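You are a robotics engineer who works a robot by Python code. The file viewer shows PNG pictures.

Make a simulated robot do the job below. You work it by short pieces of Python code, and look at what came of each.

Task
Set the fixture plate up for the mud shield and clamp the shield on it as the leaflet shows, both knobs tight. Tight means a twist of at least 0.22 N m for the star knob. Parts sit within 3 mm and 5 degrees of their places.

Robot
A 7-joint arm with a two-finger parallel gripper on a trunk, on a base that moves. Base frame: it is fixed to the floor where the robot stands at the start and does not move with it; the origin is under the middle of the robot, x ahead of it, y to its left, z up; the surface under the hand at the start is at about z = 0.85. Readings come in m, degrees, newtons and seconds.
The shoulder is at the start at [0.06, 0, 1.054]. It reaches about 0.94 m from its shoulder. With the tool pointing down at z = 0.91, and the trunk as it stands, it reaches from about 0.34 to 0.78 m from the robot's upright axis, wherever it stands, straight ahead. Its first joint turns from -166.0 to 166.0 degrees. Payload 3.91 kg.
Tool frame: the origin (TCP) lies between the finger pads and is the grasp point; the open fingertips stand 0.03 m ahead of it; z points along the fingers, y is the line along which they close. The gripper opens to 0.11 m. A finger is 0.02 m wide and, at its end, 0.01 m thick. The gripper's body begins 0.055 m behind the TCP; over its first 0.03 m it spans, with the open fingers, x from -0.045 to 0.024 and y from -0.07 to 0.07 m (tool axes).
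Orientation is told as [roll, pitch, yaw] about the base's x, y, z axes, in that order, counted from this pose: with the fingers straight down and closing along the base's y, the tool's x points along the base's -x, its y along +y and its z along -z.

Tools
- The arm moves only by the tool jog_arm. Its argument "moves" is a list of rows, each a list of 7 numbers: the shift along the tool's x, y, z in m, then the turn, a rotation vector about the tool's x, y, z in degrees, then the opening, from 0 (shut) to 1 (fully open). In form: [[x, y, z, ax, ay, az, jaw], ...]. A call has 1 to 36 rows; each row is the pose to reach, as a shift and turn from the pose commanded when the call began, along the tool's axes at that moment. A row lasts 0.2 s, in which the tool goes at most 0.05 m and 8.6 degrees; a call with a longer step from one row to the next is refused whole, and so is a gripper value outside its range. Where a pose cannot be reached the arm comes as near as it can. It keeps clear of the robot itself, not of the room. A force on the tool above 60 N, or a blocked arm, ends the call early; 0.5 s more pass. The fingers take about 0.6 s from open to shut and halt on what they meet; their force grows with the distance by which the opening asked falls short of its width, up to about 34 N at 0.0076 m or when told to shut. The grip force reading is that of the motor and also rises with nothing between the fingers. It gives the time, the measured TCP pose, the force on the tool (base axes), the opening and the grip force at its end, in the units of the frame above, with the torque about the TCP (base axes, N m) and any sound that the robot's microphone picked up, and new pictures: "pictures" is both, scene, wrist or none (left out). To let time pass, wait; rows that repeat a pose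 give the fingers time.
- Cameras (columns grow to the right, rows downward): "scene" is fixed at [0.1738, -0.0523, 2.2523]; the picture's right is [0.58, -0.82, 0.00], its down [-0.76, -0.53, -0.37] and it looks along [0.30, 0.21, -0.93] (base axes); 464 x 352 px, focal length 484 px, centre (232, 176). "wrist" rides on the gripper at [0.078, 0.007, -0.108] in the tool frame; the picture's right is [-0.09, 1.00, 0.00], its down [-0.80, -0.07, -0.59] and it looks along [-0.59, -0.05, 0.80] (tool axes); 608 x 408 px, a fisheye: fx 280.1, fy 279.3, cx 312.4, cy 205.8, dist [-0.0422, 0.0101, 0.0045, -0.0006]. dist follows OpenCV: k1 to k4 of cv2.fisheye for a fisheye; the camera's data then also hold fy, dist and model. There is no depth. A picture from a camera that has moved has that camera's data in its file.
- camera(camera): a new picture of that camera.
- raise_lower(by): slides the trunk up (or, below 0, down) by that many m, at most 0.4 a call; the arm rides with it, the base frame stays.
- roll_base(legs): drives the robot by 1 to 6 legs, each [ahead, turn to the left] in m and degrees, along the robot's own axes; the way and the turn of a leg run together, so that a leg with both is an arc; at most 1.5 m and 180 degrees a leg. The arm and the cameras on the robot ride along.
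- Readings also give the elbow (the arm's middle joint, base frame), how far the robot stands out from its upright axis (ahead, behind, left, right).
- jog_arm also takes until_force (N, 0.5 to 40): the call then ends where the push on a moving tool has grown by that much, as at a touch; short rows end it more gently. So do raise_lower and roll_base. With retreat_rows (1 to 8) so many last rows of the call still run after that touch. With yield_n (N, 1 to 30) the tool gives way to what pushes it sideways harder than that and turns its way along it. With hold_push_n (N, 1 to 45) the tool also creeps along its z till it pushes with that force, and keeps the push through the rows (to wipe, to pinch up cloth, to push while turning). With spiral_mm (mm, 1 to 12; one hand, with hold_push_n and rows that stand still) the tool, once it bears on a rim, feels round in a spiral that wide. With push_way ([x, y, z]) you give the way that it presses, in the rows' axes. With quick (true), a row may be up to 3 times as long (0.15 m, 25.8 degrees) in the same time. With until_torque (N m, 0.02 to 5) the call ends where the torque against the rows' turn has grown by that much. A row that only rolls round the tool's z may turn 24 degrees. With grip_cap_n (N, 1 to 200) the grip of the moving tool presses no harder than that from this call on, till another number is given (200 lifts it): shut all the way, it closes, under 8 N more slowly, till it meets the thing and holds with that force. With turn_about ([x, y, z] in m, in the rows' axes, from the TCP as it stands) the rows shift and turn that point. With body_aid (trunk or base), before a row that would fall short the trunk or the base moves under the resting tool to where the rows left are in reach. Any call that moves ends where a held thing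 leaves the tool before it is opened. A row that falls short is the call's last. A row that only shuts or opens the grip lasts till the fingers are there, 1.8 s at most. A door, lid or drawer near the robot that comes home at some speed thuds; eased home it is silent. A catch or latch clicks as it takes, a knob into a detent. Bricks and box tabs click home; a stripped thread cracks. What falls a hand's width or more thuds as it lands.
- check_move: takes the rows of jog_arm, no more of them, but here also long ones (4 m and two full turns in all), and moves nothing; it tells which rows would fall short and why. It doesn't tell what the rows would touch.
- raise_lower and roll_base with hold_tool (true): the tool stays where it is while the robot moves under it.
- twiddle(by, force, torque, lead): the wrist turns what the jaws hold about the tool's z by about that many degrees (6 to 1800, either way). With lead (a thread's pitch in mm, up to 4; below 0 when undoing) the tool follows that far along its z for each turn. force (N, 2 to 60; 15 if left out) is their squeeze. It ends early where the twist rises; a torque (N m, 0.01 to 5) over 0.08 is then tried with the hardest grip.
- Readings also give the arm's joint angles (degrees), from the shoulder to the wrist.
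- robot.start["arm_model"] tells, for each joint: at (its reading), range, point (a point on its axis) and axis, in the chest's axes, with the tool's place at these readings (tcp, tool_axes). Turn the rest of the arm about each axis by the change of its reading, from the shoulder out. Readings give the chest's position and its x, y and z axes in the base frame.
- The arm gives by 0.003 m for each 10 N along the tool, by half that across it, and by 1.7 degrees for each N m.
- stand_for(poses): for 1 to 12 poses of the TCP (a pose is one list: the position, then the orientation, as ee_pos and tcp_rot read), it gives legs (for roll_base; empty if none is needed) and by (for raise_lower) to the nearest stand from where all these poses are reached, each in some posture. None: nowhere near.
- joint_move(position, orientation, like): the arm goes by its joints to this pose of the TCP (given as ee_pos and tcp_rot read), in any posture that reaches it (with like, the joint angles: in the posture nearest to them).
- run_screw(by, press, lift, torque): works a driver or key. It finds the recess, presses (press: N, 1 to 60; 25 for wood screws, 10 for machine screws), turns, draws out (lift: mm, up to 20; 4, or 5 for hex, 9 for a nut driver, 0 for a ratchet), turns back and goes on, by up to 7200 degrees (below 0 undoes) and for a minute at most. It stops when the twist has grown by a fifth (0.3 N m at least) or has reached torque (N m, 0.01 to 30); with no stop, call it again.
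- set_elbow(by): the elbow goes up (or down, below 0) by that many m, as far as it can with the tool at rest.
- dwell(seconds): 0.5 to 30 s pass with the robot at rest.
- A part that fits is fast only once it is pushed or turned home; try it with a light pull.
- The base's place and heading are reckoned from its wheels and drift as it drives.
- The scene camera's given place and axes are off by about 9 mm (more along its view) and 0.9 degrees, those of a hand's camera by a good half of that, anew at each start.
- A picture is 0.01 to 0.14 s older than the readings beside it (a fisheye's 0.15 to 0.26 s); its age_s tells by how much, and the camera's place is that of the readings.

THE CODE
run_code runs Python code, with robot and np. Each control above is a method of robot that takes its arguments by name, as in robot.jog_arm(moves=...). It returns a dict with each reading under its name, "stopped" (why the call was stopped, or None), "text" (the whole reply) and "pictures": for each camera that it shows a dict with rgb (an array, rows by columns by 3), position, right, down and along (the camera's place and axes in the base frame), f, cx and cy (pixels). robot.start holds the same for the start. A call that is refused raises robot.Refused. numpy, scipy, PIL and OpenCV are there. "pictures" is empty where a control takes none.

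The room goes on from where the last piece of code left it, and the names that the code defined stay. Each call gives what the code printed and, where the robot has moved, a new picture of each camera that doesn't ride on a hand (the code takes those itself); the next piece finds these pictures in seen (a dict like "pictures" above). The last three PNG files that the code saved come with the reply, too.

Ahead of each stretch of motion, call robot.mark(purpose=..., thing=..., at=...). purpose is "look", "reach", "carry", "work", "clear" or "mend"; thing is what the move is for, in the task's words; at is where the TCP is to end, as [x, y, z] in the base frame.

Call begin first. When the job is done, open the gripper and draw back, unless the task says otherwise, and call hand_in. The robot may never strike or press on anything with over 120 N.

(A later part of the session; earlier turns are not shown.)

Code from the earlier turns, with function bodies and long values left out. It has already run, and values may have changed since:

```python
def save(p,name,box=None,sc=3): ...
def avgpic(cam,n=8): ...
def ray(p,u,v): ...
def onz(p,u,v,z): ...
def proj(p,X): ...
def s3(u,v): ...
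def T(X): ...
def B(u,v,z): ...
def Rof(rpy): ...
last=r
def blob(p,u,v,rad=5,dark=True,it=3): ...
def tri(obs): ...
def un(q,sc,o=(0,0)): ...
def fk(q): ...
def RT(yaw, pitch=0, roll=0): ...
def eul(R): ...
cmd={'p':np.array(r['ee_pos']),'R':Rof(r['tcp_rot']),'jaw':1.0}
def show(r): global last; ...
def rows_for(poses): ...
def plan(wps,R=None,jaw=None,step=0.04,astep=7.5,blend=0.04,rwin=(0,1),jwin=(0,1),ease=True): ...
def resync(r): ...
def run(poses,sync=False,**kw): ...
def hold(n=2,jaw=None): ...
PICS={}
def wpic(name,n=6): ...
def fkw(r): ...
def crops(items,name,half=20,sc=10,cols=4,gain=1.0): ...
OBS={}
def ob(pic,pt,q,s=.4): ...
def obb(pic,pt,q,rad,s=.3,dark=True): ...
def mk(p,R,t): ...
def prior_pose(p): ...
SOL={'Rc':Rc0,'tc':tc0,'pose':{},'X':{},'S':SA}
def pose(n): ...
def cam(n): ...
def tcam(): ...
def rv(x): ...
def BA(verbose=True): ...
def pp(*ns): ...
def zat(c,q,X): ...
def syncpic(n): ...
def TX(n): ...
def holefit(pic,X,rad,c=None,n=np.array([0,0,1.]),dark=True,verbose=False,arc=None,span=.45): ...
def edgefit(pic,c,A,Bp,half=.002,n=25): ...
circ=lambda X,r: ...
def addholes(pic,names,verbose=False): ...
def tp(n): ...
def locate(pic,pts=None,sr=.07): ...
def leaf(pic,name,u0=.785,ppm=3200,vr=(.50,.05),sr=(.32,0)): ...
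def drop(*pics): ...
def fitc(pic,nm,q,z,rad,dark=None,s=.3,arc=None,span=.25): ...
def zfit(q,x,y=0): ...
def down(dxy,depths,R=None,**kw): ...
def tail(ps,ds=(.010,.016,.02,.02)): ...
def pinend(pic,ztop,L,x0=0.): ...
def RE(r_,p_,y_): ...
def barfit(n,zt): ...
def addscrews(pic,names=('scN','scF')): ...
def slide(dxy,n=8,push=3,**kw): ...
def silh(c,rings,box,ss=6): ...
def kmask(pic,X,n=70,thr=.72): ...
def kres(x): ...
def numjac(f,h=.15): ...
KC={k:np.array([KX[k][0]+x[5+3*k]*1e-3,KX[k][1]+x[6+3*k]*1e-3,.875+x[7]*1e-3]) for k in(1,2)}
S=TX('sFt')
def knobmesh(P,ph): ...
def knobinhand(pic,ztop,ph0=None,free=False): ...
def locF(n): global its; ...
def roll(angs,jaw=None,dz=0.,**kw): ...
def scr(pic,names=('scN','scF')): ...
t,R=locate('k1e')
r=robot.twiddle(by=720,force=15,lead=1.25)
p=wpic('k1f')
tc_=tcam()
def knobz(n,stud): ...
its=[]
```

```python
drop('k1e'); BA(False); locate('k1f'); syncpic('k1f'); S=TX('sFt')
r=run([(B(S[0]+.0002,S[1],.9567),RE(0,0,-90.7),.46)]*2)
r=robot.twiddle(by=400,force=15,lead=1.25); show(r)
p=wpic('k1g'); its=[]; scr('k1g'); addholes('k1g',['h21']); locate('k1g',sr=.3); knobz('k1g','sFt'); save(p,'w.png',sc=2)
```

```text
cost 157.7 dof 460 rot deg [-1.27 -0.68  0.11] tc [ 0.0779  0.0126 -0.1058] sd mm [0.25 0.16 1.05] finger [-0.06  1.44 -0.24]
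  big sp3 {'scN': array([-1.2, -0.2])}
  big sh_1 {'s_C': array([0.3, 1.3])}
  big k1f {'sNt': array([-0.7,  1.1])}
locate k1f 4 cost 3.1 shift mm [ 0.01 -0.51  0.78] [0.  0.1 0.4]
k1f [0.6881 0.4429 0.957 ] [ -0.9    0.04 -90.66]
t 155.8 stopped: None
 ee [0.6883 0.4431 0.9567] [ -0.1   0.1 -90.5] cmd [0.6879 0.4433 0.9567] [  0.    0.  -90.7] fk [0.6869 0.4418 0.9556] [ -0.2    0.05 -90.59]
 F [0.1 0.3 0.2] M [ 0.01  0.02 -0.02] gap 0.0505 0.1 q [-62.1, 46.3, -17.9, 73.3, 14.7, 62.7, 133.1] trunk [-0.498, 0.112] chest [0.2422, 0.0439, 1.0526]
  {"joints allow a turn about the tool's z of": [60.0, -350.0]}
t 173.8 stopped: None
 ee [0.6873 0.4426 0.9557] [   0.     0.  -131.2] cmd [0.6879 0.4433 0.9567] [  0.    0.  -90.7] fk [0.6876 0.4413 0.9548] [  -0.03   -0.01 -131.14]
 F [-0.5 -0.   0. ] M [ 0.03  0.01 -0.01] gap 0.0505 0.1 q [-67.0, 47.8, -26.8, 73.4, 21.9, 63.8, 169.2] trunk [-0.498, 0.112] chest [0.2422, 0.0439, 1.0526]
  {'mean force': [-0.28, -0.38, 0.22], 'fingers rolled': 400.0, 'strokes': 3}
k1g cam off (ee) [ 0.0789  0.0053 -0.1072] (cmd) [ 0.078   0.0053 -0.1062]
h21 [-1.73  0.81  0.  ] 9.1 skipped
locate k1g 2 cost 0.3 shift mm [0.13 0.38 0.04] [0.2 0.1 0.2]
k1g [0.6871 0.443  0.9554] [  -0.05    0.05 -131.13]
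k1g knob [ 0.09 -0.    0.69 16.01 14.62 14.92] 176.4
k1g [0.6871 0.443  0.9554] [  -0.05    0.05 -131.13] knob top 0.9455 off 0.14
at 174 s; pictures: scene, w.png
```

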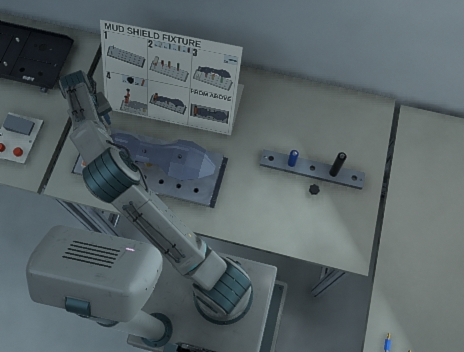

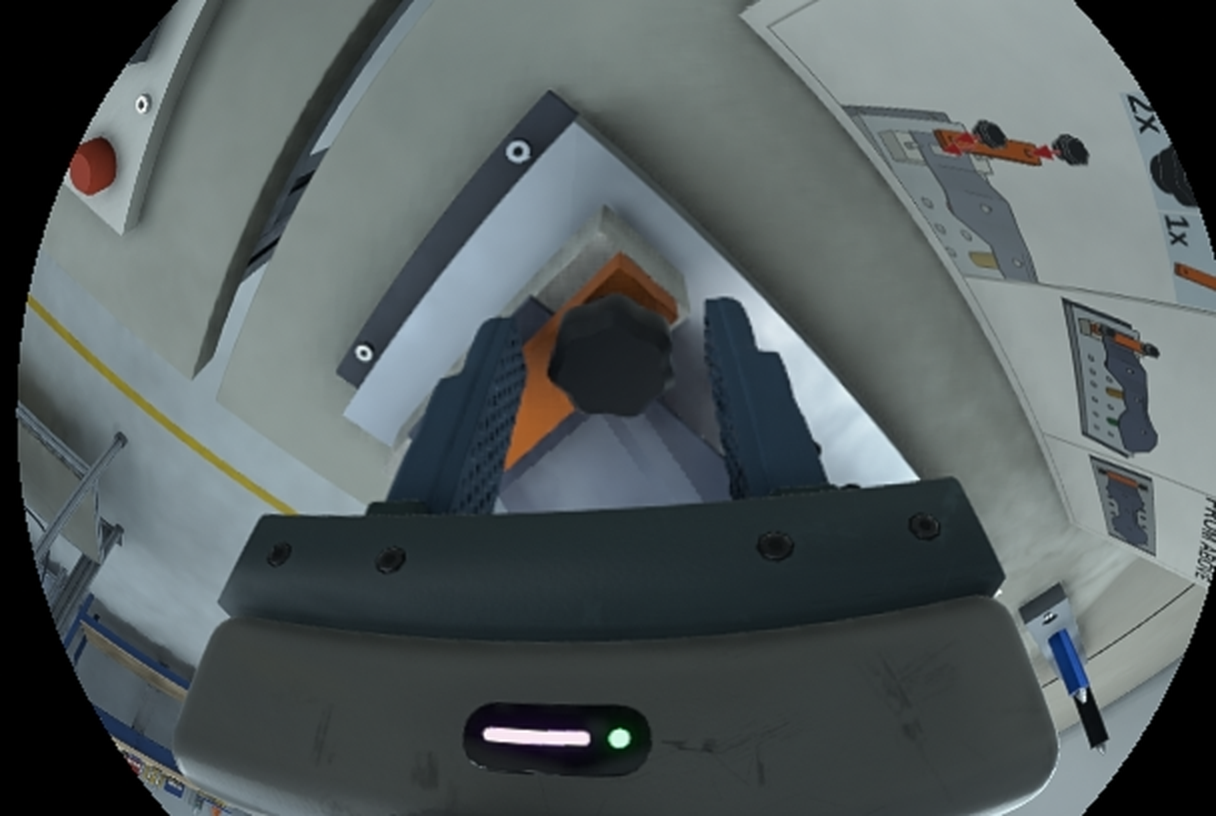

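```python
syncpic('k1g'); cmd['jaw']=.46; t=T(cmd['p']); c=T(KC[2])
robot.mark(purpose='clear',thing='star knob',at=list(B(t[0],t[1],1.01)))
r=run([(cmd['p']+[0,0,d],cmd['R'],.46) for d in (.012,.035,.055)]); p=wpic('k1h'); save(p,'a.png',sc=2)
robot.mark(purpose='reach',thing='second star knob',at=list(B(c[0],c[1],.886)))
ps=plan([B(t[0]-.01,t[1]-.05,1.075),B(.63,.03,1.075),B(c[0]-.025,c[1]+.012,1.05),B(c[0]-.001,c[1],.935)],RE(0,0,-28.7),jaw=.44,step=.045,blend=.04,rwin=(0,.75))
print(robot.check_move(moves=rows_for(ps))['text'])
r=run(ps)
r=down((0.0005,0),[.005,.01,.02,.03,.04,.046,.0485,.0485],until_force=6)
p=wpic('k2a'); t,R=tp('k2a'); print(R.T@(KC[2]-t)); save(p,'w.png',sc=2); x,rg=knobinhand('k2a',t[2]-KC[2][2])
```

```text
t 174.9 stopped: None
 ee [0.6866 0.443  1.0111] [   0.     0.  -131.2] cmd [0.6871 0.443  1.0104] [  -0.05    0.05 -131.13] fk [0.6878 0.4418 1.0115] [   0.02    0.12 -131.16]
 F [ 0.2 -0.2 -0.2] M [-0.02 -0.    0.01] gap 0.0505 0.1 q [-67.2, 44.6, -27.9, 69.6, 20.4, 70.4, 170.5] trunk [-0.498, 0.112] chest [0.2423, 0.0439, 1.0526]
  {"joints allow a turn about the tool's z of": [10.0, -360.0]}
k1h cam off (ee) [ 0.08    0.0066 -0.1083] (cmd) [ 0.0796  0.0061 -0.109 ]
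every row is in reach
t 179.4 stopped: None
 ee [ 0.6708 -0.235   0.9347] [ -0.1   0.1 -28.5] cmd [ 0.6695 -0.234   0.935 ] [  0.    0.  -28.7] fk [ 0.6715 -0.2355  0.9347] [ -0.11   0.05 -28.45]
 F [ 0.5  0.  -0.5] M [-0.02 -0.05  0.04] gap 0.0476 0.1 q [-9.5, 27.3, -43.8, 121.3, 28.2, 41.9, -24.4] trunk [-0.498, 0.112] chest [0.2422, 0.0437, 1.0527]
  {"joints allow a turn about the tool's z of": [230.0, -230.0]}
t 181.9 stopped: None
 ee [ 0.6719 -0.2346  0.8885] [ -0.1   0.  -28.5] cmd [ 0.67   -0.234   0.8865] [  0.    0.  -28.7] fk [ 0.6719 -0.2351  0.8875] [ -0.12  -0.06 -28.56]
 F [-0.3  0.7 -0.2] M [0.02 0.02 0.  ] gap 0.0476 0.1 q [-5.6, 32.7, -39.2, 122.7, 35.2, 36.1, -30.1] trunk [-0.498, 0.112] chest [0.2423, 0.0439, 1.0526]
  {"joints allow a turn about the tool's z of": [230.0, -230.0]}
k2a cam off (ee) [ 0.0789  0.009  -0.1072] (cmd) [ 0.0769  0.0094 -0.1092]
k2a [ 0.672  -0.2346  0.8881] [ -0.11  -0.03 -28.52]
[ 0.0016 -0.0001  0.0129]
k2a knob [ 2.03  0.58  6.6  16.21 13.99  9.5 ] 179.3
at 182 s; pictures: scene, a.png, w.png
```

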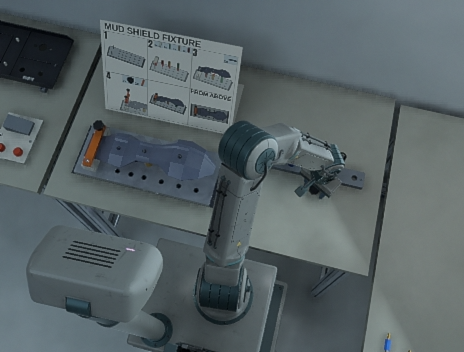

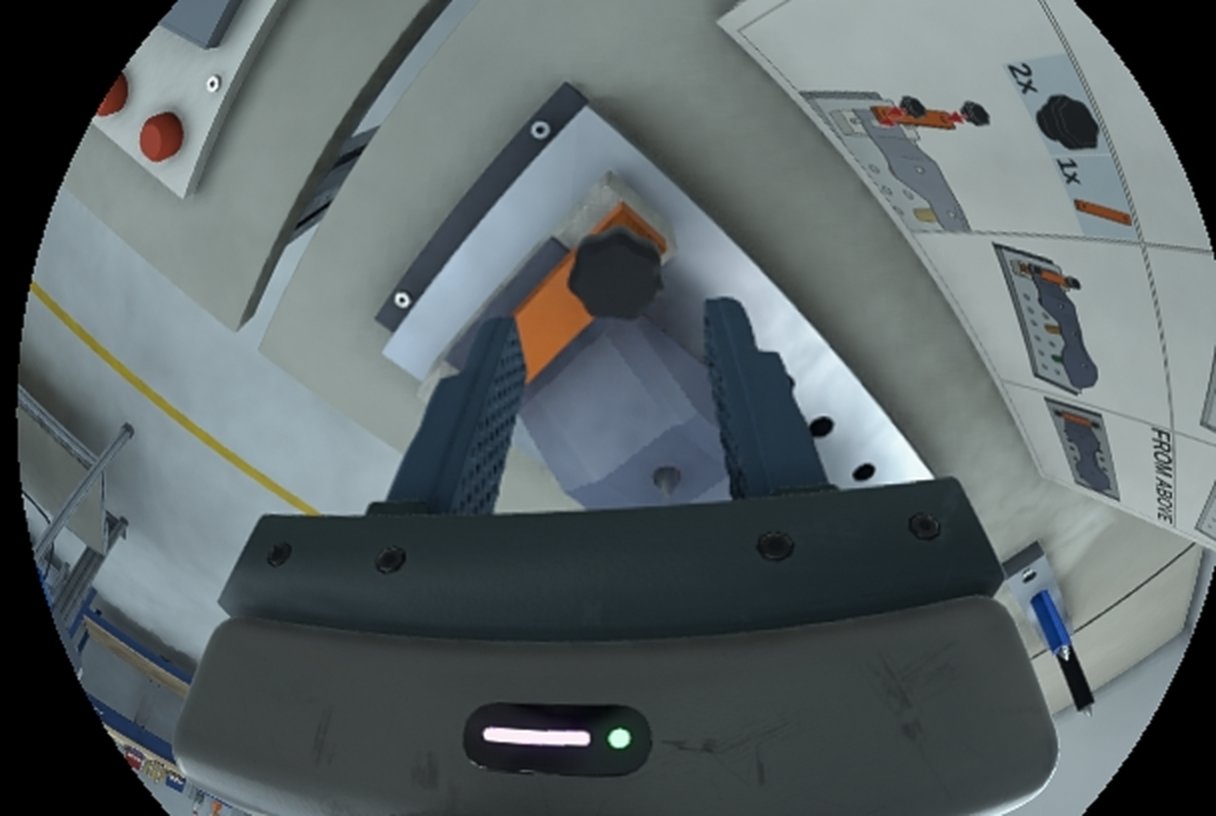

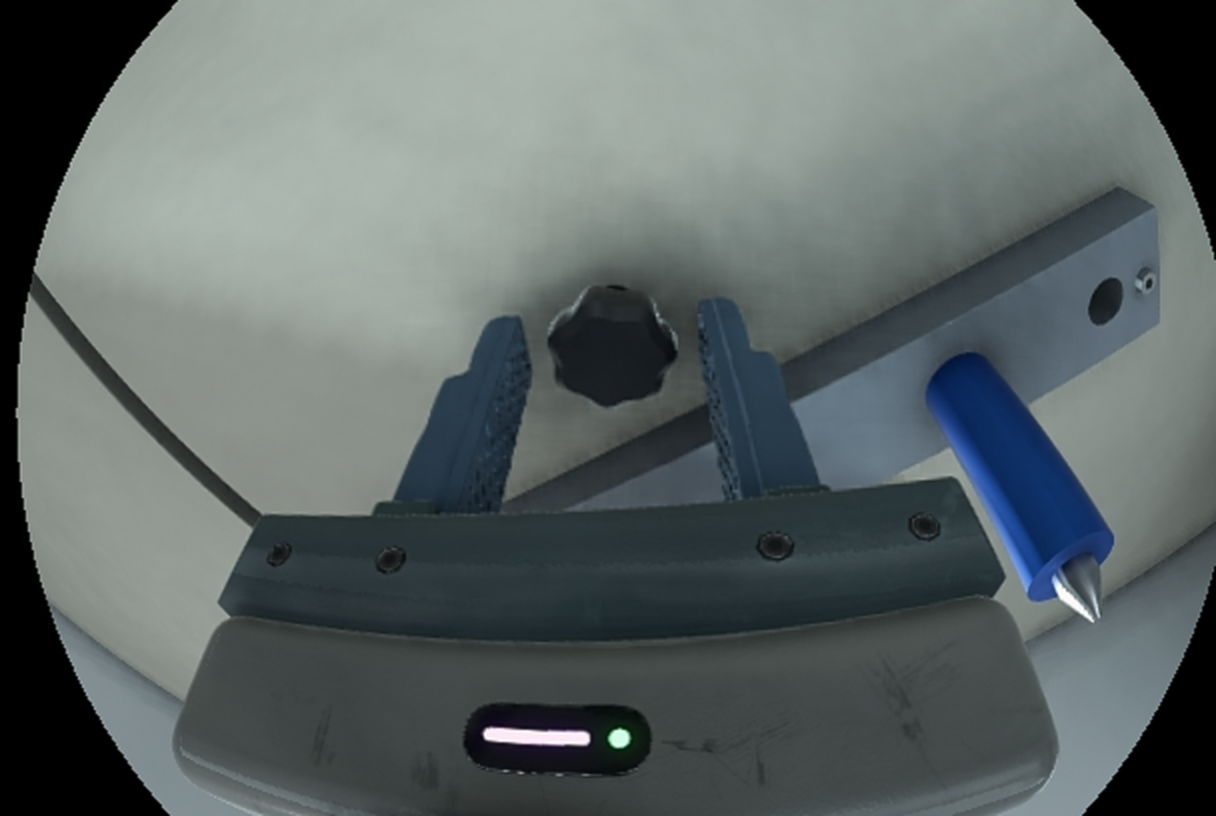

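```python
g=cmd['p']+B(-.0013,.0011,-.002)
r=run([(g,cmd['R'],.42),(g,cmd['R'],.42),(g,cmd['R'],0.)]); p=wpic('k2b'); t,R=tp('k2b'); zk=t[2]-KC[2][2]; print(R.T@(KC[2]-t))
S=TX('sNt'); t=T(cmd['p'])
robot.mark(purpose='carry',thing='second star knob',at=list(B(S[0],S[1],.959)))
ps=tail(plan([B(t[0]-.002,t[1]+.001,.94),B(t[0]-.03,t[1]+.02,1.04),B(.60,.04,1.08),B(S[0]-.0003,S[1],1.07),B(S[0]-.0003,S[1],.991)],RE(0,0,90),step=.045,blend=.05,rwin=(.17,.9)))
r=run(ps); p=wpic('k2c'); t,R=tp('k2c'); print(R.T@(SOL['X']['sNt']-t)); save(p,'w.png',sc=2.5)
x,rg=knobinhand('k2c',zk)
crops([(p,(305,175),np.r_[proj(tc_,np.vstack([r_[::2] for r_ in rg])),proj(cam('k2c'),circ(SOL['X']['sNt']-[0,0,.0087],.004))])],'b.png',half=42,sc=11,gain=1.8)
```

```text
t 182.9 stopped: None
 ee [ 0.6704 -0.2341  0.8861] [ -0.1   0.  -28.5] cmd [ 0.6687 -0.2329  0.8845] [  0.    0.  -28.7] fk [ 0.6713 -0.235   0.8855] [ -0.14  -0.1  -28.53]
 F [-0.7 -1.3 -0.1] M [ 0.02 -0.04  0.02] gap 0.0325 33.7 q [-5.4, 32.8, -38.9, 122.9, 35.4, 35.7, -30.3] trunk [-0.498, 0.112] chest [0.2424, 0.0437, 1.0526]
  {'mean force': [-0.07, -0.33, -0.2], "joints allow a turn about the tool's z of": [230.0, -230.0]}
k2b cam off (ee) [ 0.0781  0.0093 -0.1075] (cmd) [ 0.076   0.0091 -0.1091]
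k2b [ 0.6708 -0.2343  0.8859] [ -0.12  -0.04 -28.51]
[0.0005 0.0001 0.0107]
t 188.5 stopped: None
 ee [0.5755 0.4439 0.9722] [ 0.3  0.2 90.4] cmd [0.5753 0.4441 0.971 ] [ 0.  0. 90.] fk [0.5753 0.4433 0.9719] [ 0.32  0.13 90.36]
 F [ 0.2 -0.2  0.1] M [-0.01  0.   -0.04] gap 0.0325 34.3 q [-67.8, 35.6, -10.1, 88.8, 7.3, 56.5, -35.0] trunk [-0.498, 0.112] chest [0.2422, 0.044, 1.053]
  {"joints allow a turn about the tool's z of": [240.0, -180.0]}
k2c cam off (ee) [ 0.0757  0.0059 -0.1086] (cmd) [ 0.0759  0.0057 -0.1098]
k2c [0.5758 0.4443 0.9722] [ 0.31  0.17 90.38]
[ 0.     -0.      0.0454]
k2c knob [ 0.82  0.12  6.62 16.91 14.86 12.02] 14.2
at 188 s; pictures: scene, w.png, b.png
```

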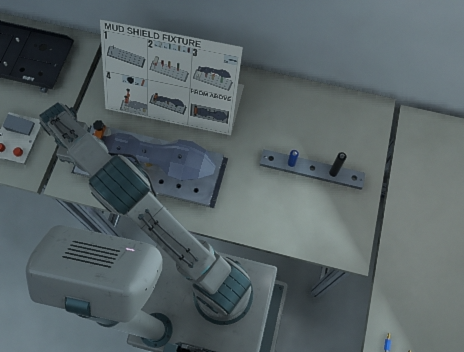

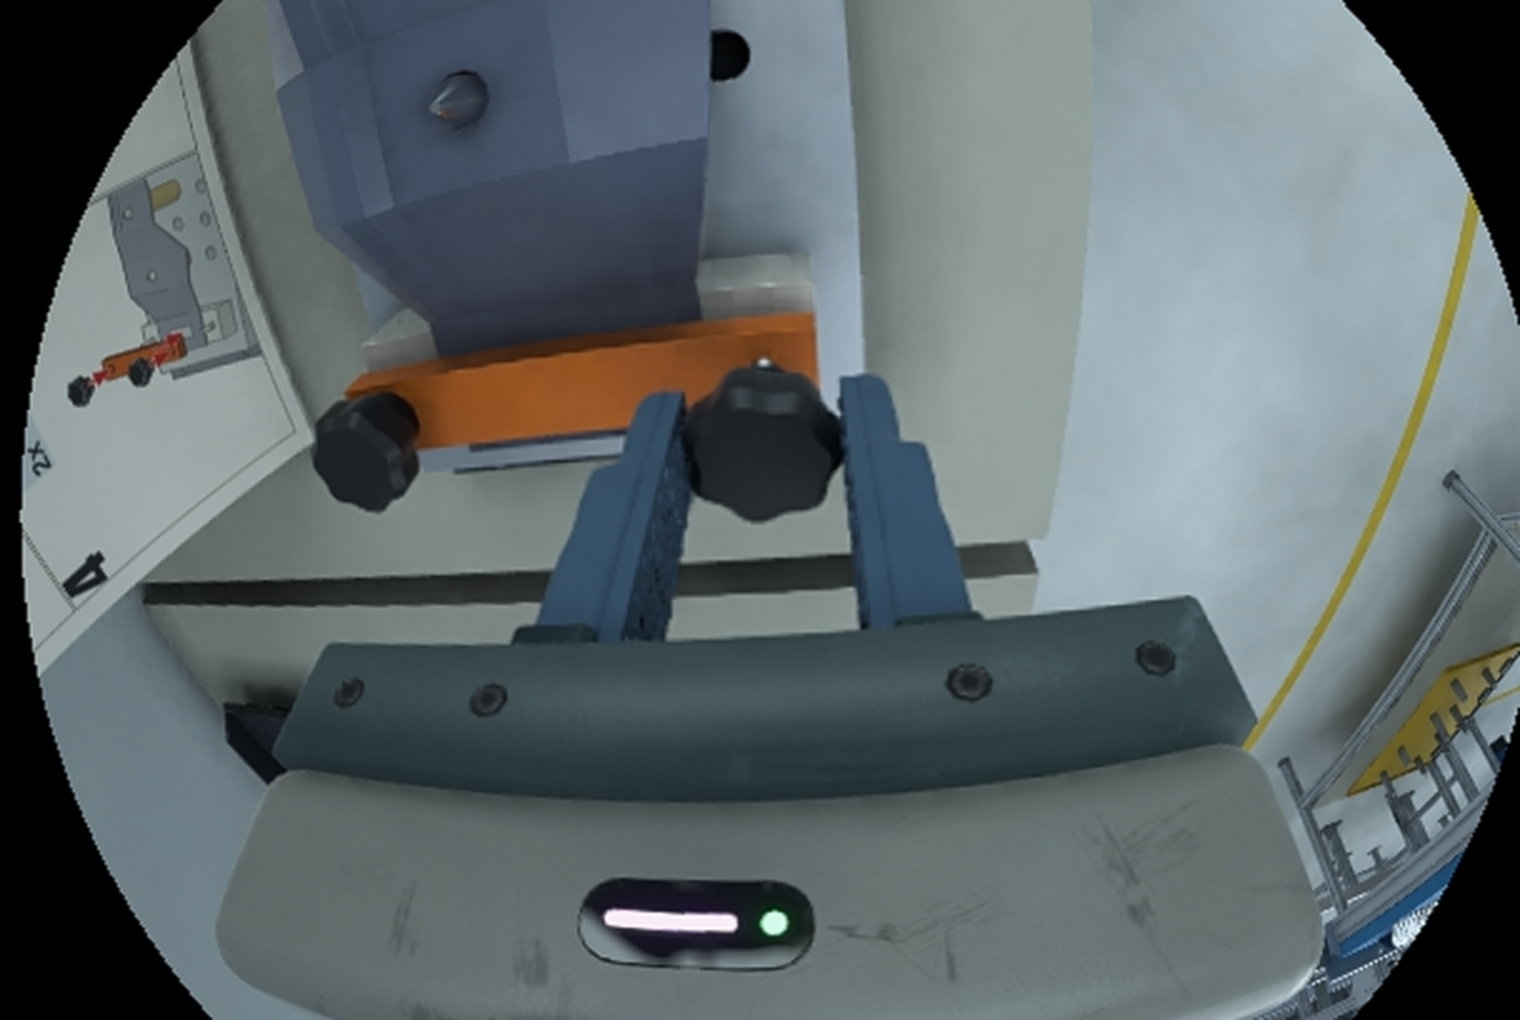

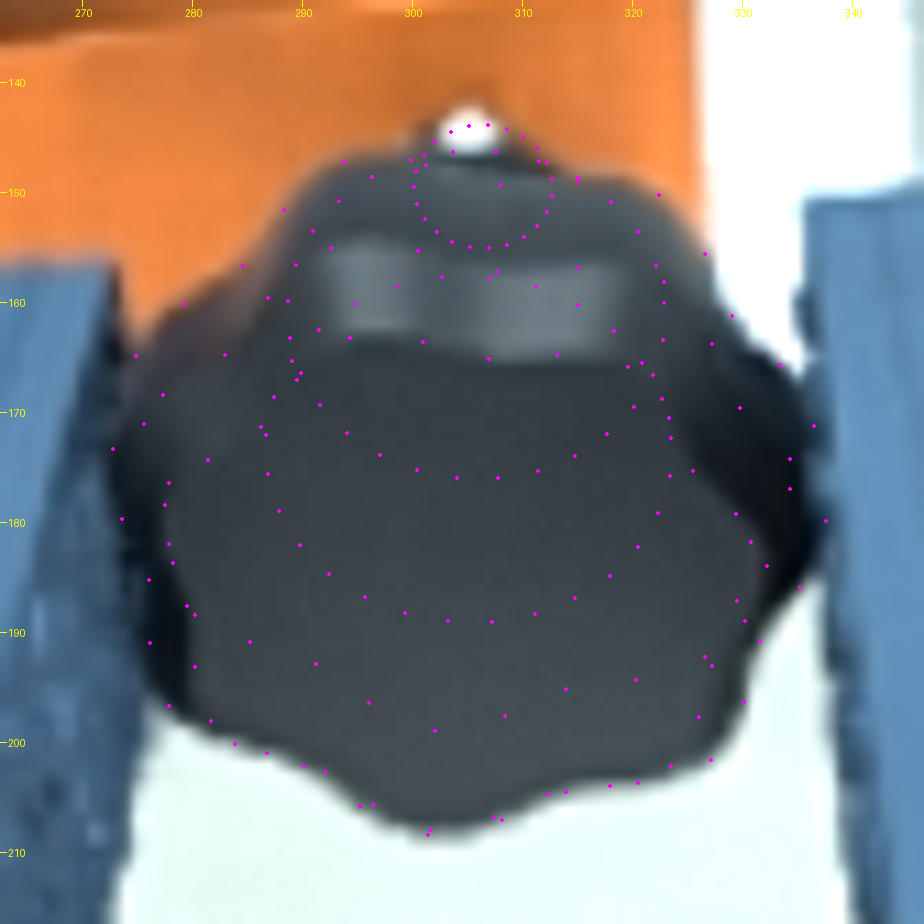

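```python
def locN(n):
    global its; its=[]; p=PICS[n]; c=cam(n)
    q,X,rad=holefit(n,SOL['X']['h01'],.008,arc=(-100+21,100+21)); print(rad); ob(n,'h01',q,.4); its.append((p,q,proj(c,circ(X,rad))))
    t,R=locate(n); print('stud in tool',R.T@(SOL['X']['sNt']-t)); its.append((p,proj(cam(n),SOL['X']['tr'])[0])); return t,R
t,R=locN('k2c'); need=T(SOL['X']['sNt']-(t+R@[.00085,.0001,.0367])); print(need); crops(its,'a.png',half=16,sc=12,gain=1.4)
if np.abs(need[:2]).max()<.002:
    r=down(need[:2]+[.0002,0],[.002,.004,.006,.008,.0095,.011,.0125,.014,.0155,.017,.018],until_force=3)
    p=wpic('k2d'); locN('k2d'); crops(its+[(p,(305,175))],'b.png',half=42,sc=6,gain=1.5)
```

```text
0.007775680451196511
locate k2c 1 cost 1.0 shift mm [ 0.07 -0.96  0.03] [-0.1 -0.   0. ]
k2c [0.5759 0.4433 0.9722] [ 0.31  0.18 90.38]
stud in tool [-0.0009  0.      0.0454]
[-0.      0.0018 -0.0087]
t 190.4 stopped: stopped in row 7: the force on the tool changed by as much as was asked; the commanded pose now lies on the row's line, as far along as the tool got
 ee [0.5761 0.4444 0.9626] [ 0.3  0.1 90.3] cmd [0.5755 0.4459 0.9626] [ 0.  0. 90.] fk [0.575  0.4446 0.9613] [ 0.3   0.16 90.36]
 F [ 0.2 -0.5 -1.1] M [-0.01  0.01 -0.01] gap 0.0325 34.0 q [-67.7, 36.5, -9.8, 89.1, 7.3, 55.3, -34.9] trunk [-0.498, 0.112] chest [0.2423, 0.044, 1.053]
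  {"joints allow a turn about the tool's z of": [240.0, -180.0], 'stopped in row 7': "the force on the tool changed by as much as was asked; the commanded pose now lies on the row's line, as far along as the tool got"}
k2d cam off (ee) [ 0.0757  0.0078 -0.1064] (cmd) [ 0.0772  0.0072 -0.1064]
0.008013052396541502
locate k2d 1 cost 0.2 shift mm [-0.3   0.29 -0.04] [ 0.  0. -0.]
k2d [0.5756 0.4452 0.962 ] [ 0.3   0.12 90.32]
stud in tool [ 0.001  -0.0002  0.0352]
at 190 s; pictures: scene, a.png, b.png
```

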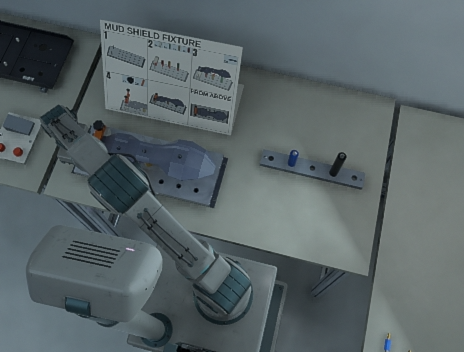

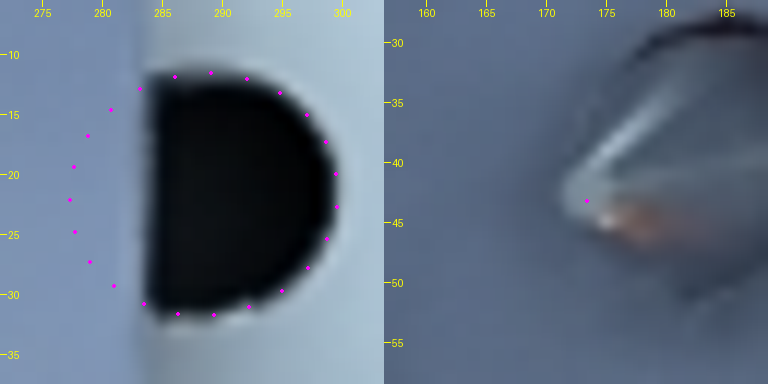

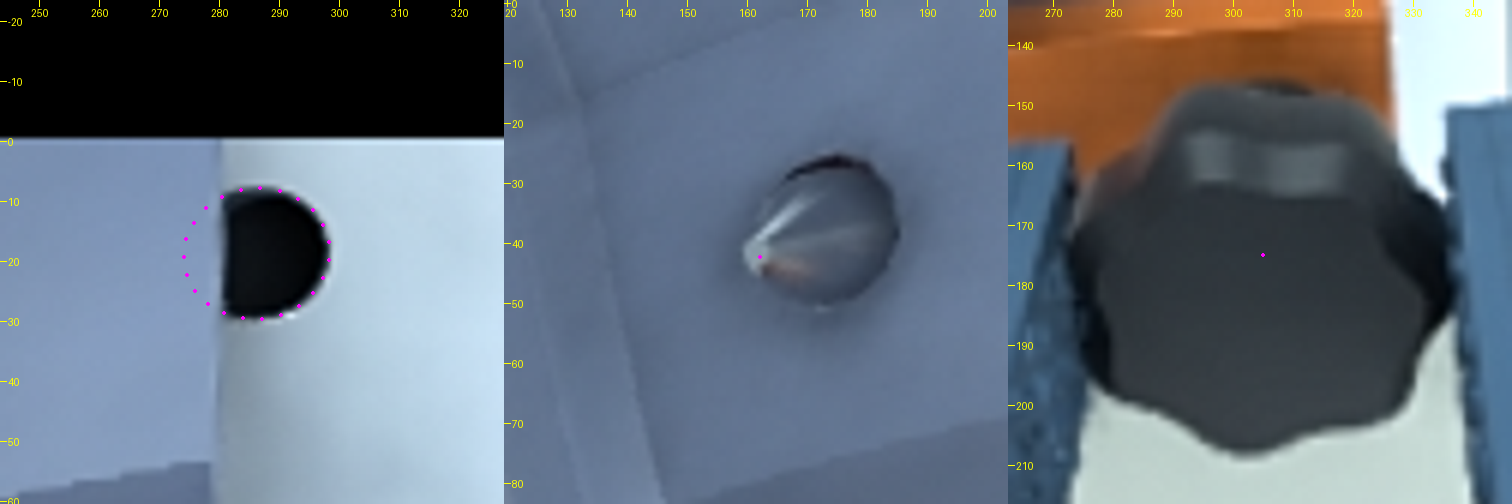

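```python
r=slide((.0006,-.0005),n=6,push=3)
p=wpic('k2e'); locN('k2e'); crops(its+[(p,(305,175))],'b.png',half=42,sc=6,gain=1.5)
```

```text
t 191.7 stopped: None
 ee [0.5758 0.4457 0.9593] [ 0.2  0.  90.4] cmd [0.5761 0.4454 0.9593] [ 0.  0. 90.] fk [0.5756 0.4451 0.9592] [ 0.15 -0.09 90.43]
 F [1.7 2.7 3.3] M [ 0.02 -0.08  0.02] gap 0.0325 33.8 q [-67.6, 36.6, -9.7, 89.3, 7.3, 54.7, -35.0] trunk [-0.498, 0.112] chest [0.2423, 0.0441, 1.053]
  {'mean force': [0.24, 3.72, 2.08], "joints allow a turn about the tool's z of": [240.0, -180.0]}
k2e cam off (ee) [ 0.0765  0.0069 -0.108 ] (cmd) [ 0.0762  0.0073 -0.108 ]
0.008035403214056814
locate k2e 1 cost 0.7 shift mm [ 0.02 -0.82  0.03] [-0.1 -0.  -0. ]
k2e [0.5759 0.4451 0.9593] [ 0.18 -0.03 90.41]
stud in tool [0.001  0.0003 0.0325]
at 192 s; pictures: scene, b.png
```

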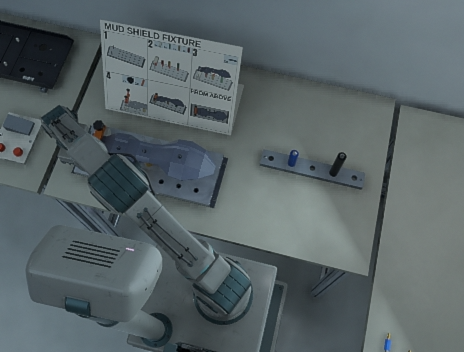

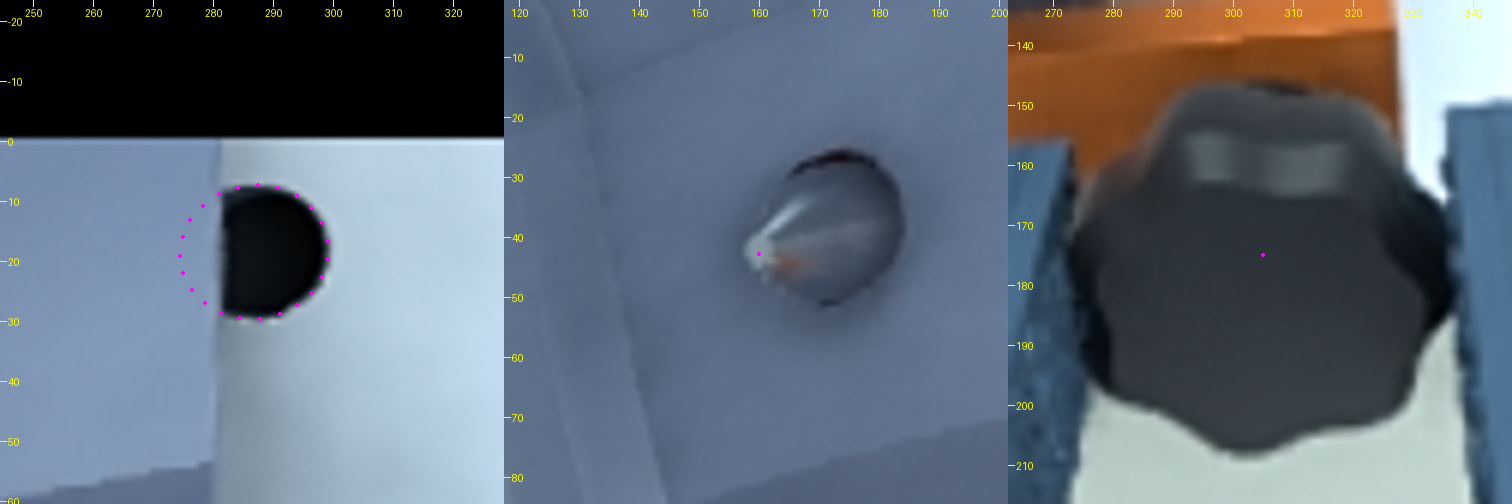

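```python
robot.mark(purpose='work',thing='second star knob',at=list(B(S[0],S[1],.955)))
ta=[.0007,0.,0.]
try:
    angs=[8,25,45,65,85,105,125,145,160]
    r=robot.jog_arm(moves=[[0,0,0,0,0,a,0.] for a in angs],hold_push_n=3,until_torque=.15,turn_about=ta)
except robot.Refused as e:
    print(e); angs=list(np.linspace(0,160,20)[1:])
    r=robot.jog_arm(moves=[[0,0,0,0,0,float(a),0.] for a in angs],hold_push_n=3,until_torque=.15,turn_about=ta)
P=cmd['p']+cmd['R']@ta; cmd['R']=cmd['R']@rv([0,0,np.radians(160)]); cmd['p']=P-cmd['R']@ta; cmd['p'][2]=r['ee_pos'][2]; show(r)
p=wpic('k2f'); save(p,'w.png',sc=2)
```

```text
t 194.0 stopped: None
 ee [0.5769 0.4428 0.9598] [  0.1   0.1 -70.2] cmd [0.5763 0.444  0.9598] [  0.   0. -70.] fk [0.576  0.4427 0.9584] [  0.08   0.2  -70.15]
 F [1.2 0.6 2.6] M [-0.05 -0.27  0.06] gap 0.0325 34.0 q [-88.9, 43.2, -42.8, 89.9, 32.7, 59.8, 107.1] trunk [-0.498, 0.112] chest [0.2423, 0.0438, 1.053]
  {"joints allow a turn about the tool's z of": [80.0, -340.0]}
k2f cam off (ee) [ 0.08    0.0063 -0.1071] (cmd) [ 0.0786  0.0064 -0.1072]
at 194 s; pictures: scene, w.png
```

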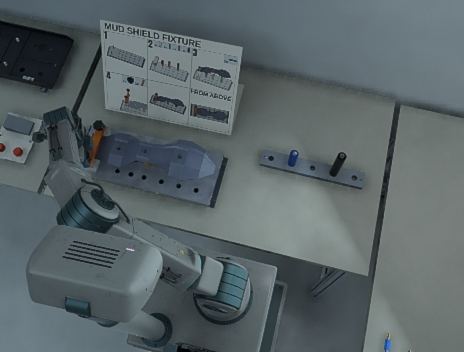

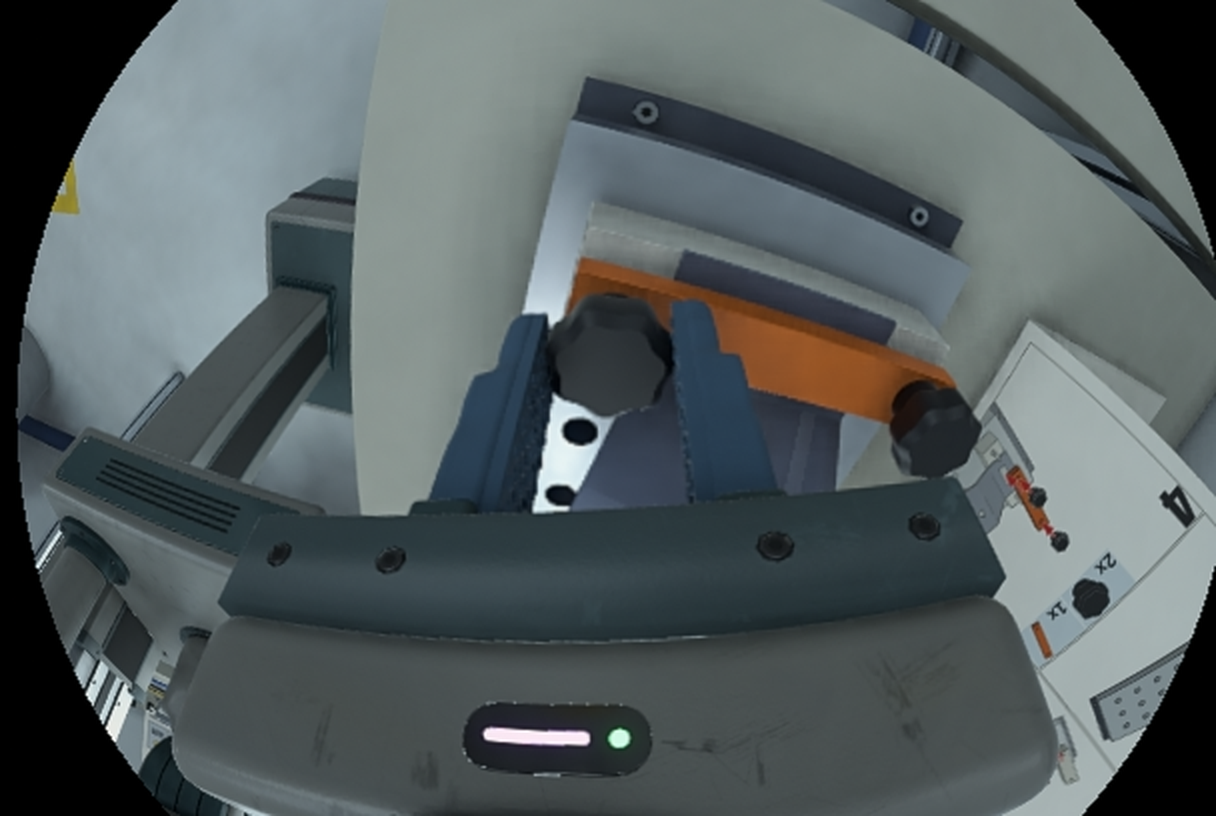

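```python
print(last['elbow'])
g=B(S[0]+.0001,S[1]+.0003,.9586)
r=run([(cmd['p'],cmd['R'],.40),(g,cmd['R'],.40),(g,cmd['R'],.40)])
r=robot.set_elbow(by=0.03); show(r); print(r['elbow'])
p=wpic('k2g'); its=[]; scr('k2g'); addholes('k2g',['h01']); t,R=locate('k2g',sr=.2); print('stud in tool',R.T@(SOL['X']['sNt']-t)); knobz('k2g','sNt'); crops(its,'a.png',half=42,sc=5)
```

```text
[0.2268, 0.3385, 1.3139]
t 195.1 stopped: None
 ee [0.5736 0.4434 0.9561] [  0.    0.1 -69.8] cmd [0.5757 0.4444 0.9586] [  0.   0. -70.] fk [0.5739 0.4431 0.9558] [ -0.04   0.09 -69.8 ]
 F [0.3 0.5 0.2] M [ 0.01 -0.05  0.01] gap 0.0443 0.1 q [-89.0, 43.3, -42.6, 90.1, 32.7, 59.6, 106.9] trunk [-0.498, 0.112] chest [0.2422, 0.0441, 1.053]
  {"joints allow a turn about the tool's z of": [80.0, -340.0]}
t 196.5 stopped: None
 ee [0.5731 0.443  0.956 ] [  0.1   0.1 -69.7] cmd [0.5757 0.4444 0.9586] [  0.   0. -70.] fk [0.5734 0.4433 0.9563] [  0.12   0.16 -69.69]
 F [-0.6  0.4  0.5] M [-0.04 -0.01 -0.04] gap 0.0443 0.1 q [-71.2, 36.8, -14.7, 90.2, 10.9, 54.2, 122.5] trunk [-0.498, 0.112] chest [0.2419, 0.0441, 1.0526]
[0.2983, 0.3221, 1.3362]
k2g cam off (ee) [ 0.08    0.0093 -0.1078] (cmd) [ 0.0796  0.0065 -0.1053]
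locate k2g 3 cost 4.1 shift mm [ 1.3  -1.16  0.34] [-0.3 -0.5 -0.2]
k2g [0.5746 0.4421 0.9564] [  0.13   0.02 -69.73]
stud in tool [0.0015 0.0015 0.0296]
k2g knob [-0.42  1.15  6.6  17.05 15.03 11.87] 107.6
k2g [0.5746 0.4421 0.9564] [  0.13   0.02 -69.73] knob top 0.9487 off 0.15
at 196 s; pictures: scene, a.png
```

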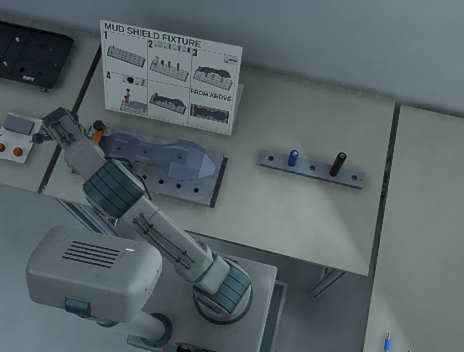

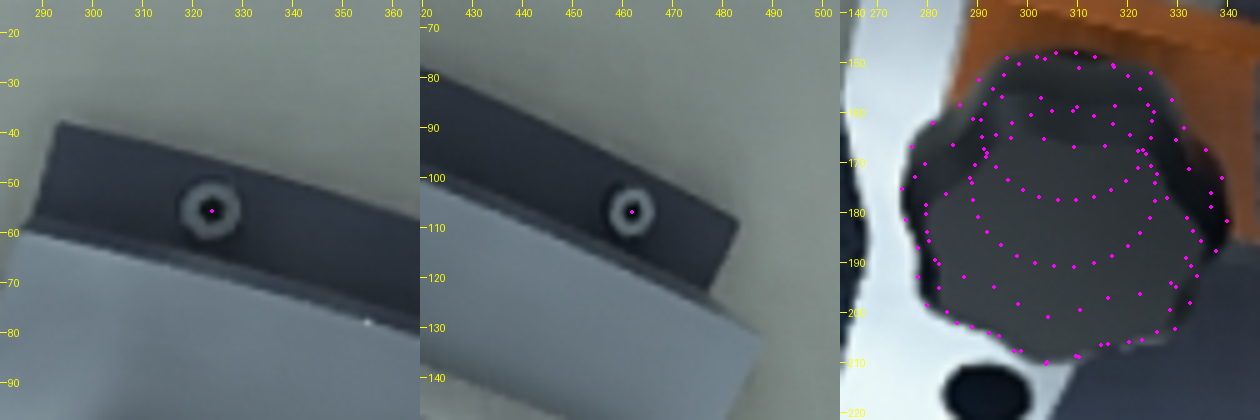

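```python
syncpic('k2g'); g=B(S[0],S[1]-.0002,.9585)
r=run([(g,RE(0,0,-69.7),.40)]*3)
p=wpic('k2h'); its=[]; scr('k2h'); addholes('k2h',['h01']); t,R=locate('k2h',sr=.2); e=R.T@(SOL['X']['sNt']-t); print('stud in tool',e); knobz('k2h','sNt')
if np.abs(e[:2]).max()<.0009:
    r=robot.twiddle(by=1620,force=15,torque=.35,lead=1.25); show(r); print(r['text'][-400:])
    p=wpic('k2i'); save(p,'w.png',sc=2)
```

```text
t 197.1 stopped: None
 ee [0.5758 0.443  0.9581] [ -0.4   0.3 -69.6] cmd [0.5756 0.4439 0.9585] [  0.    0.  -69.7] fk [0.5754 0.4442 0.9592] [ -0.42   0.23 -69.74]
 F [-0.2  0.4  0. ] M [0.01 0.01 0.  ] gap 0.0443 0.0 q [-70.8, 37.0, -14.6, 89.3, 11.2, 55.3, 122.2] trunk [-0.498, 0.112] chest [0.2421, 0.0439, 1.0526]
  {'mean force': [-0.34, -0.17, -0.01], "joints allow a turn about the tool's z of": [80.0, -340.0]}
k2h cam off (ee) [ 0.0814  0.0066 -0.108 ] (cmd) [ 0.0804  0.0065 -0.1076]
locate k2h 3 cost 0.9 shift mm [0.11 0.49 0.4 ] [-0.  -0.   0.1]
k2h [0.5754 0.444  0.9588] [ -0.41   0.27 -69.64]
stud in tool [-0.0001  0.0004  0.032 ]
k2h knob [-0.79  0.22  6.63 16.71 14.8  11.8 ] 164.6
k2h [0.5754 0.444  0.9588] [ -0.41   0.27 -69.64] knob top 0.9493 off 0.05
t 265.4 stopped: the twist at the wrist rose to the torque asked for
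 ee [0.5761 0.4445 0.9514] [  0.4   0.2 122.4] cmd [0.5756 0.4439 0.9585] [  0.    0.  -69.7] fk [0.5758 0.4439 0.9514] [  0.42   0.03 122.37]
 F [-0.5 -0.9  1.2] M [-0.01 -0.02  0.02] gap 0.0504 0.0 q [-40.7, 40.3, 30.0, 89.5, -22.5, 56.7, -45.1] trunk [-0.498, 0.112] chest [0.2422, 0.044, 1.0525]
  {'mean force': [-0.18, -0.58, -0.26], 'fingers rolled': 1364.0, 'strokes': 11}
, 56.7, -45.1]
elbow: [0.4113, 0.3154, 1.3218]
trunk travel left (down, up): [-0.498, 0.112]
robot x, y, heading: [0.2419, 0.0415, 20.9]
stands out: [0.394, 0.25, 0.543, 0.258]
chest position: [0.2422, 0.044, 1.0525]
chest axes: [[0.9344, 0.3563, 0.0], [-0.3563, 0.9344, -0.0003], [-0.0001, 0.0003, 1.0]]
fingers rolled: 1364.0
strokes: 11
stopped: the twist at the wrist rose to the torque asked for
k2i cam off (ee) [ 0.0774  0.0063 -0.1066] (cmd) [ 0.0771  0.0056 -0.0995]
at 265 s; pictures: scene, w.png
```

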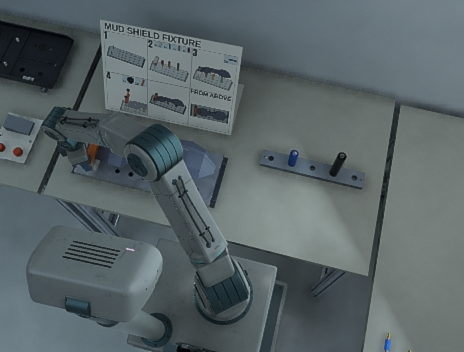

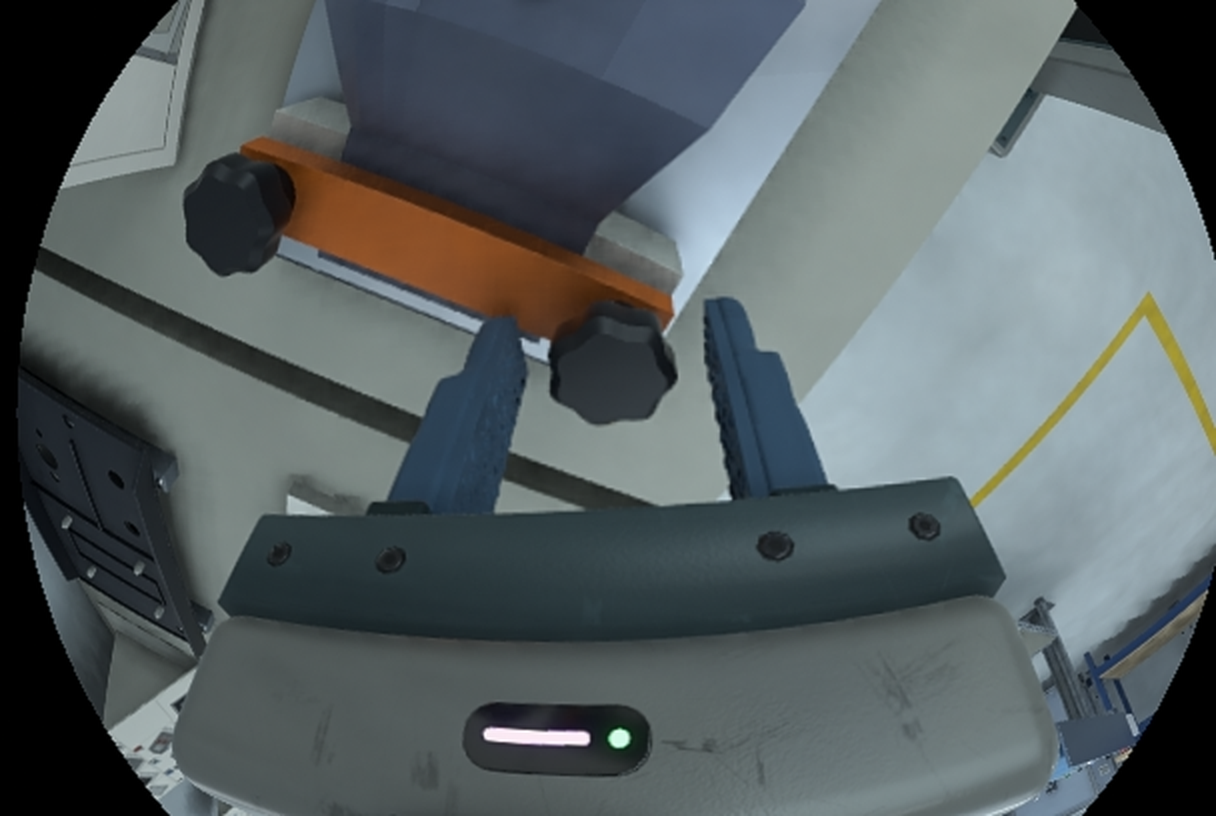

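```python
its=[]; knobz('k2i','sNt')
syncpic('k2i'); cmd['jaw']=.46; t=T(cmd['p']); SF=TX('sFt')
robot.mark(purpose='reach',thing='far star knob',at=list(B(SF[0],SF[1],.956)))
ps=tail(plan([B(t[0],t[1],1.003),B(SF[0],SF[1],1.003),B(SF[0],SF[1],.976)],RE(0,0,100),step=.025,blend=.02,rwin=(.2,.85)))
r=run(ps); p=wpic('k1j'); t,R=tp('k1j'); print(R.T@(SOL['X']['sFt']-t)); knobz('k1j','sFt'); save(p,'w.png',sc=2); print(proj(cam('k1j'),SOL['X']['tr']))
```

```text
k2i knob [-1.66  0.22  8.39 17.58 15.09  9.99] 202.4
k2i [0.5761 0.4447 0.9512] [  0.41   0.13 122.39] knob top 0.9434 off 0.18
t 268.0 stopped: None
 ee [0.688  0.4432 0.9558] [  0.3   0.1 100.1] cmd [0.6877 0.4433 0.956 ] [  0.   0. 100.] fk [0.6882 0.4424 0.9558] [  0.27   0.15 100.05]
 F [-0.5  0.1  0.4] M [-0.03  0.    0.01] gap 0.0504 0.0 q [-38.2, 47.5, 23.9, 72.7, -19.3, 64.0, -36.5] trunk [-0.498, 0.112] chest [0.2422, 0.044, 1.0525]
  {"joints allow a turn about the tool's z of": [250.0, -150.0]}
k1j cam off (ee) [ 0.0757  0.0077 -0.1092] (cmd) [ 0.0758  0.0074 -0.109 ]
k1j [0.6881 0.4435 0.956 ] [  0.29   0.12 100.08]
[0.0001 0.0003 0.0292]
k1j knob [ 1.87  1.84  6.29 15.8  13.58 11.72] 170.1
k1j [0.6881 0.4435 0.956 ] [  0.29   0.12 100.08] knob top 0.9422 off 1.22
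[[453.1258  42.2768]]
at 268 s; pictures: scene, w.png
```

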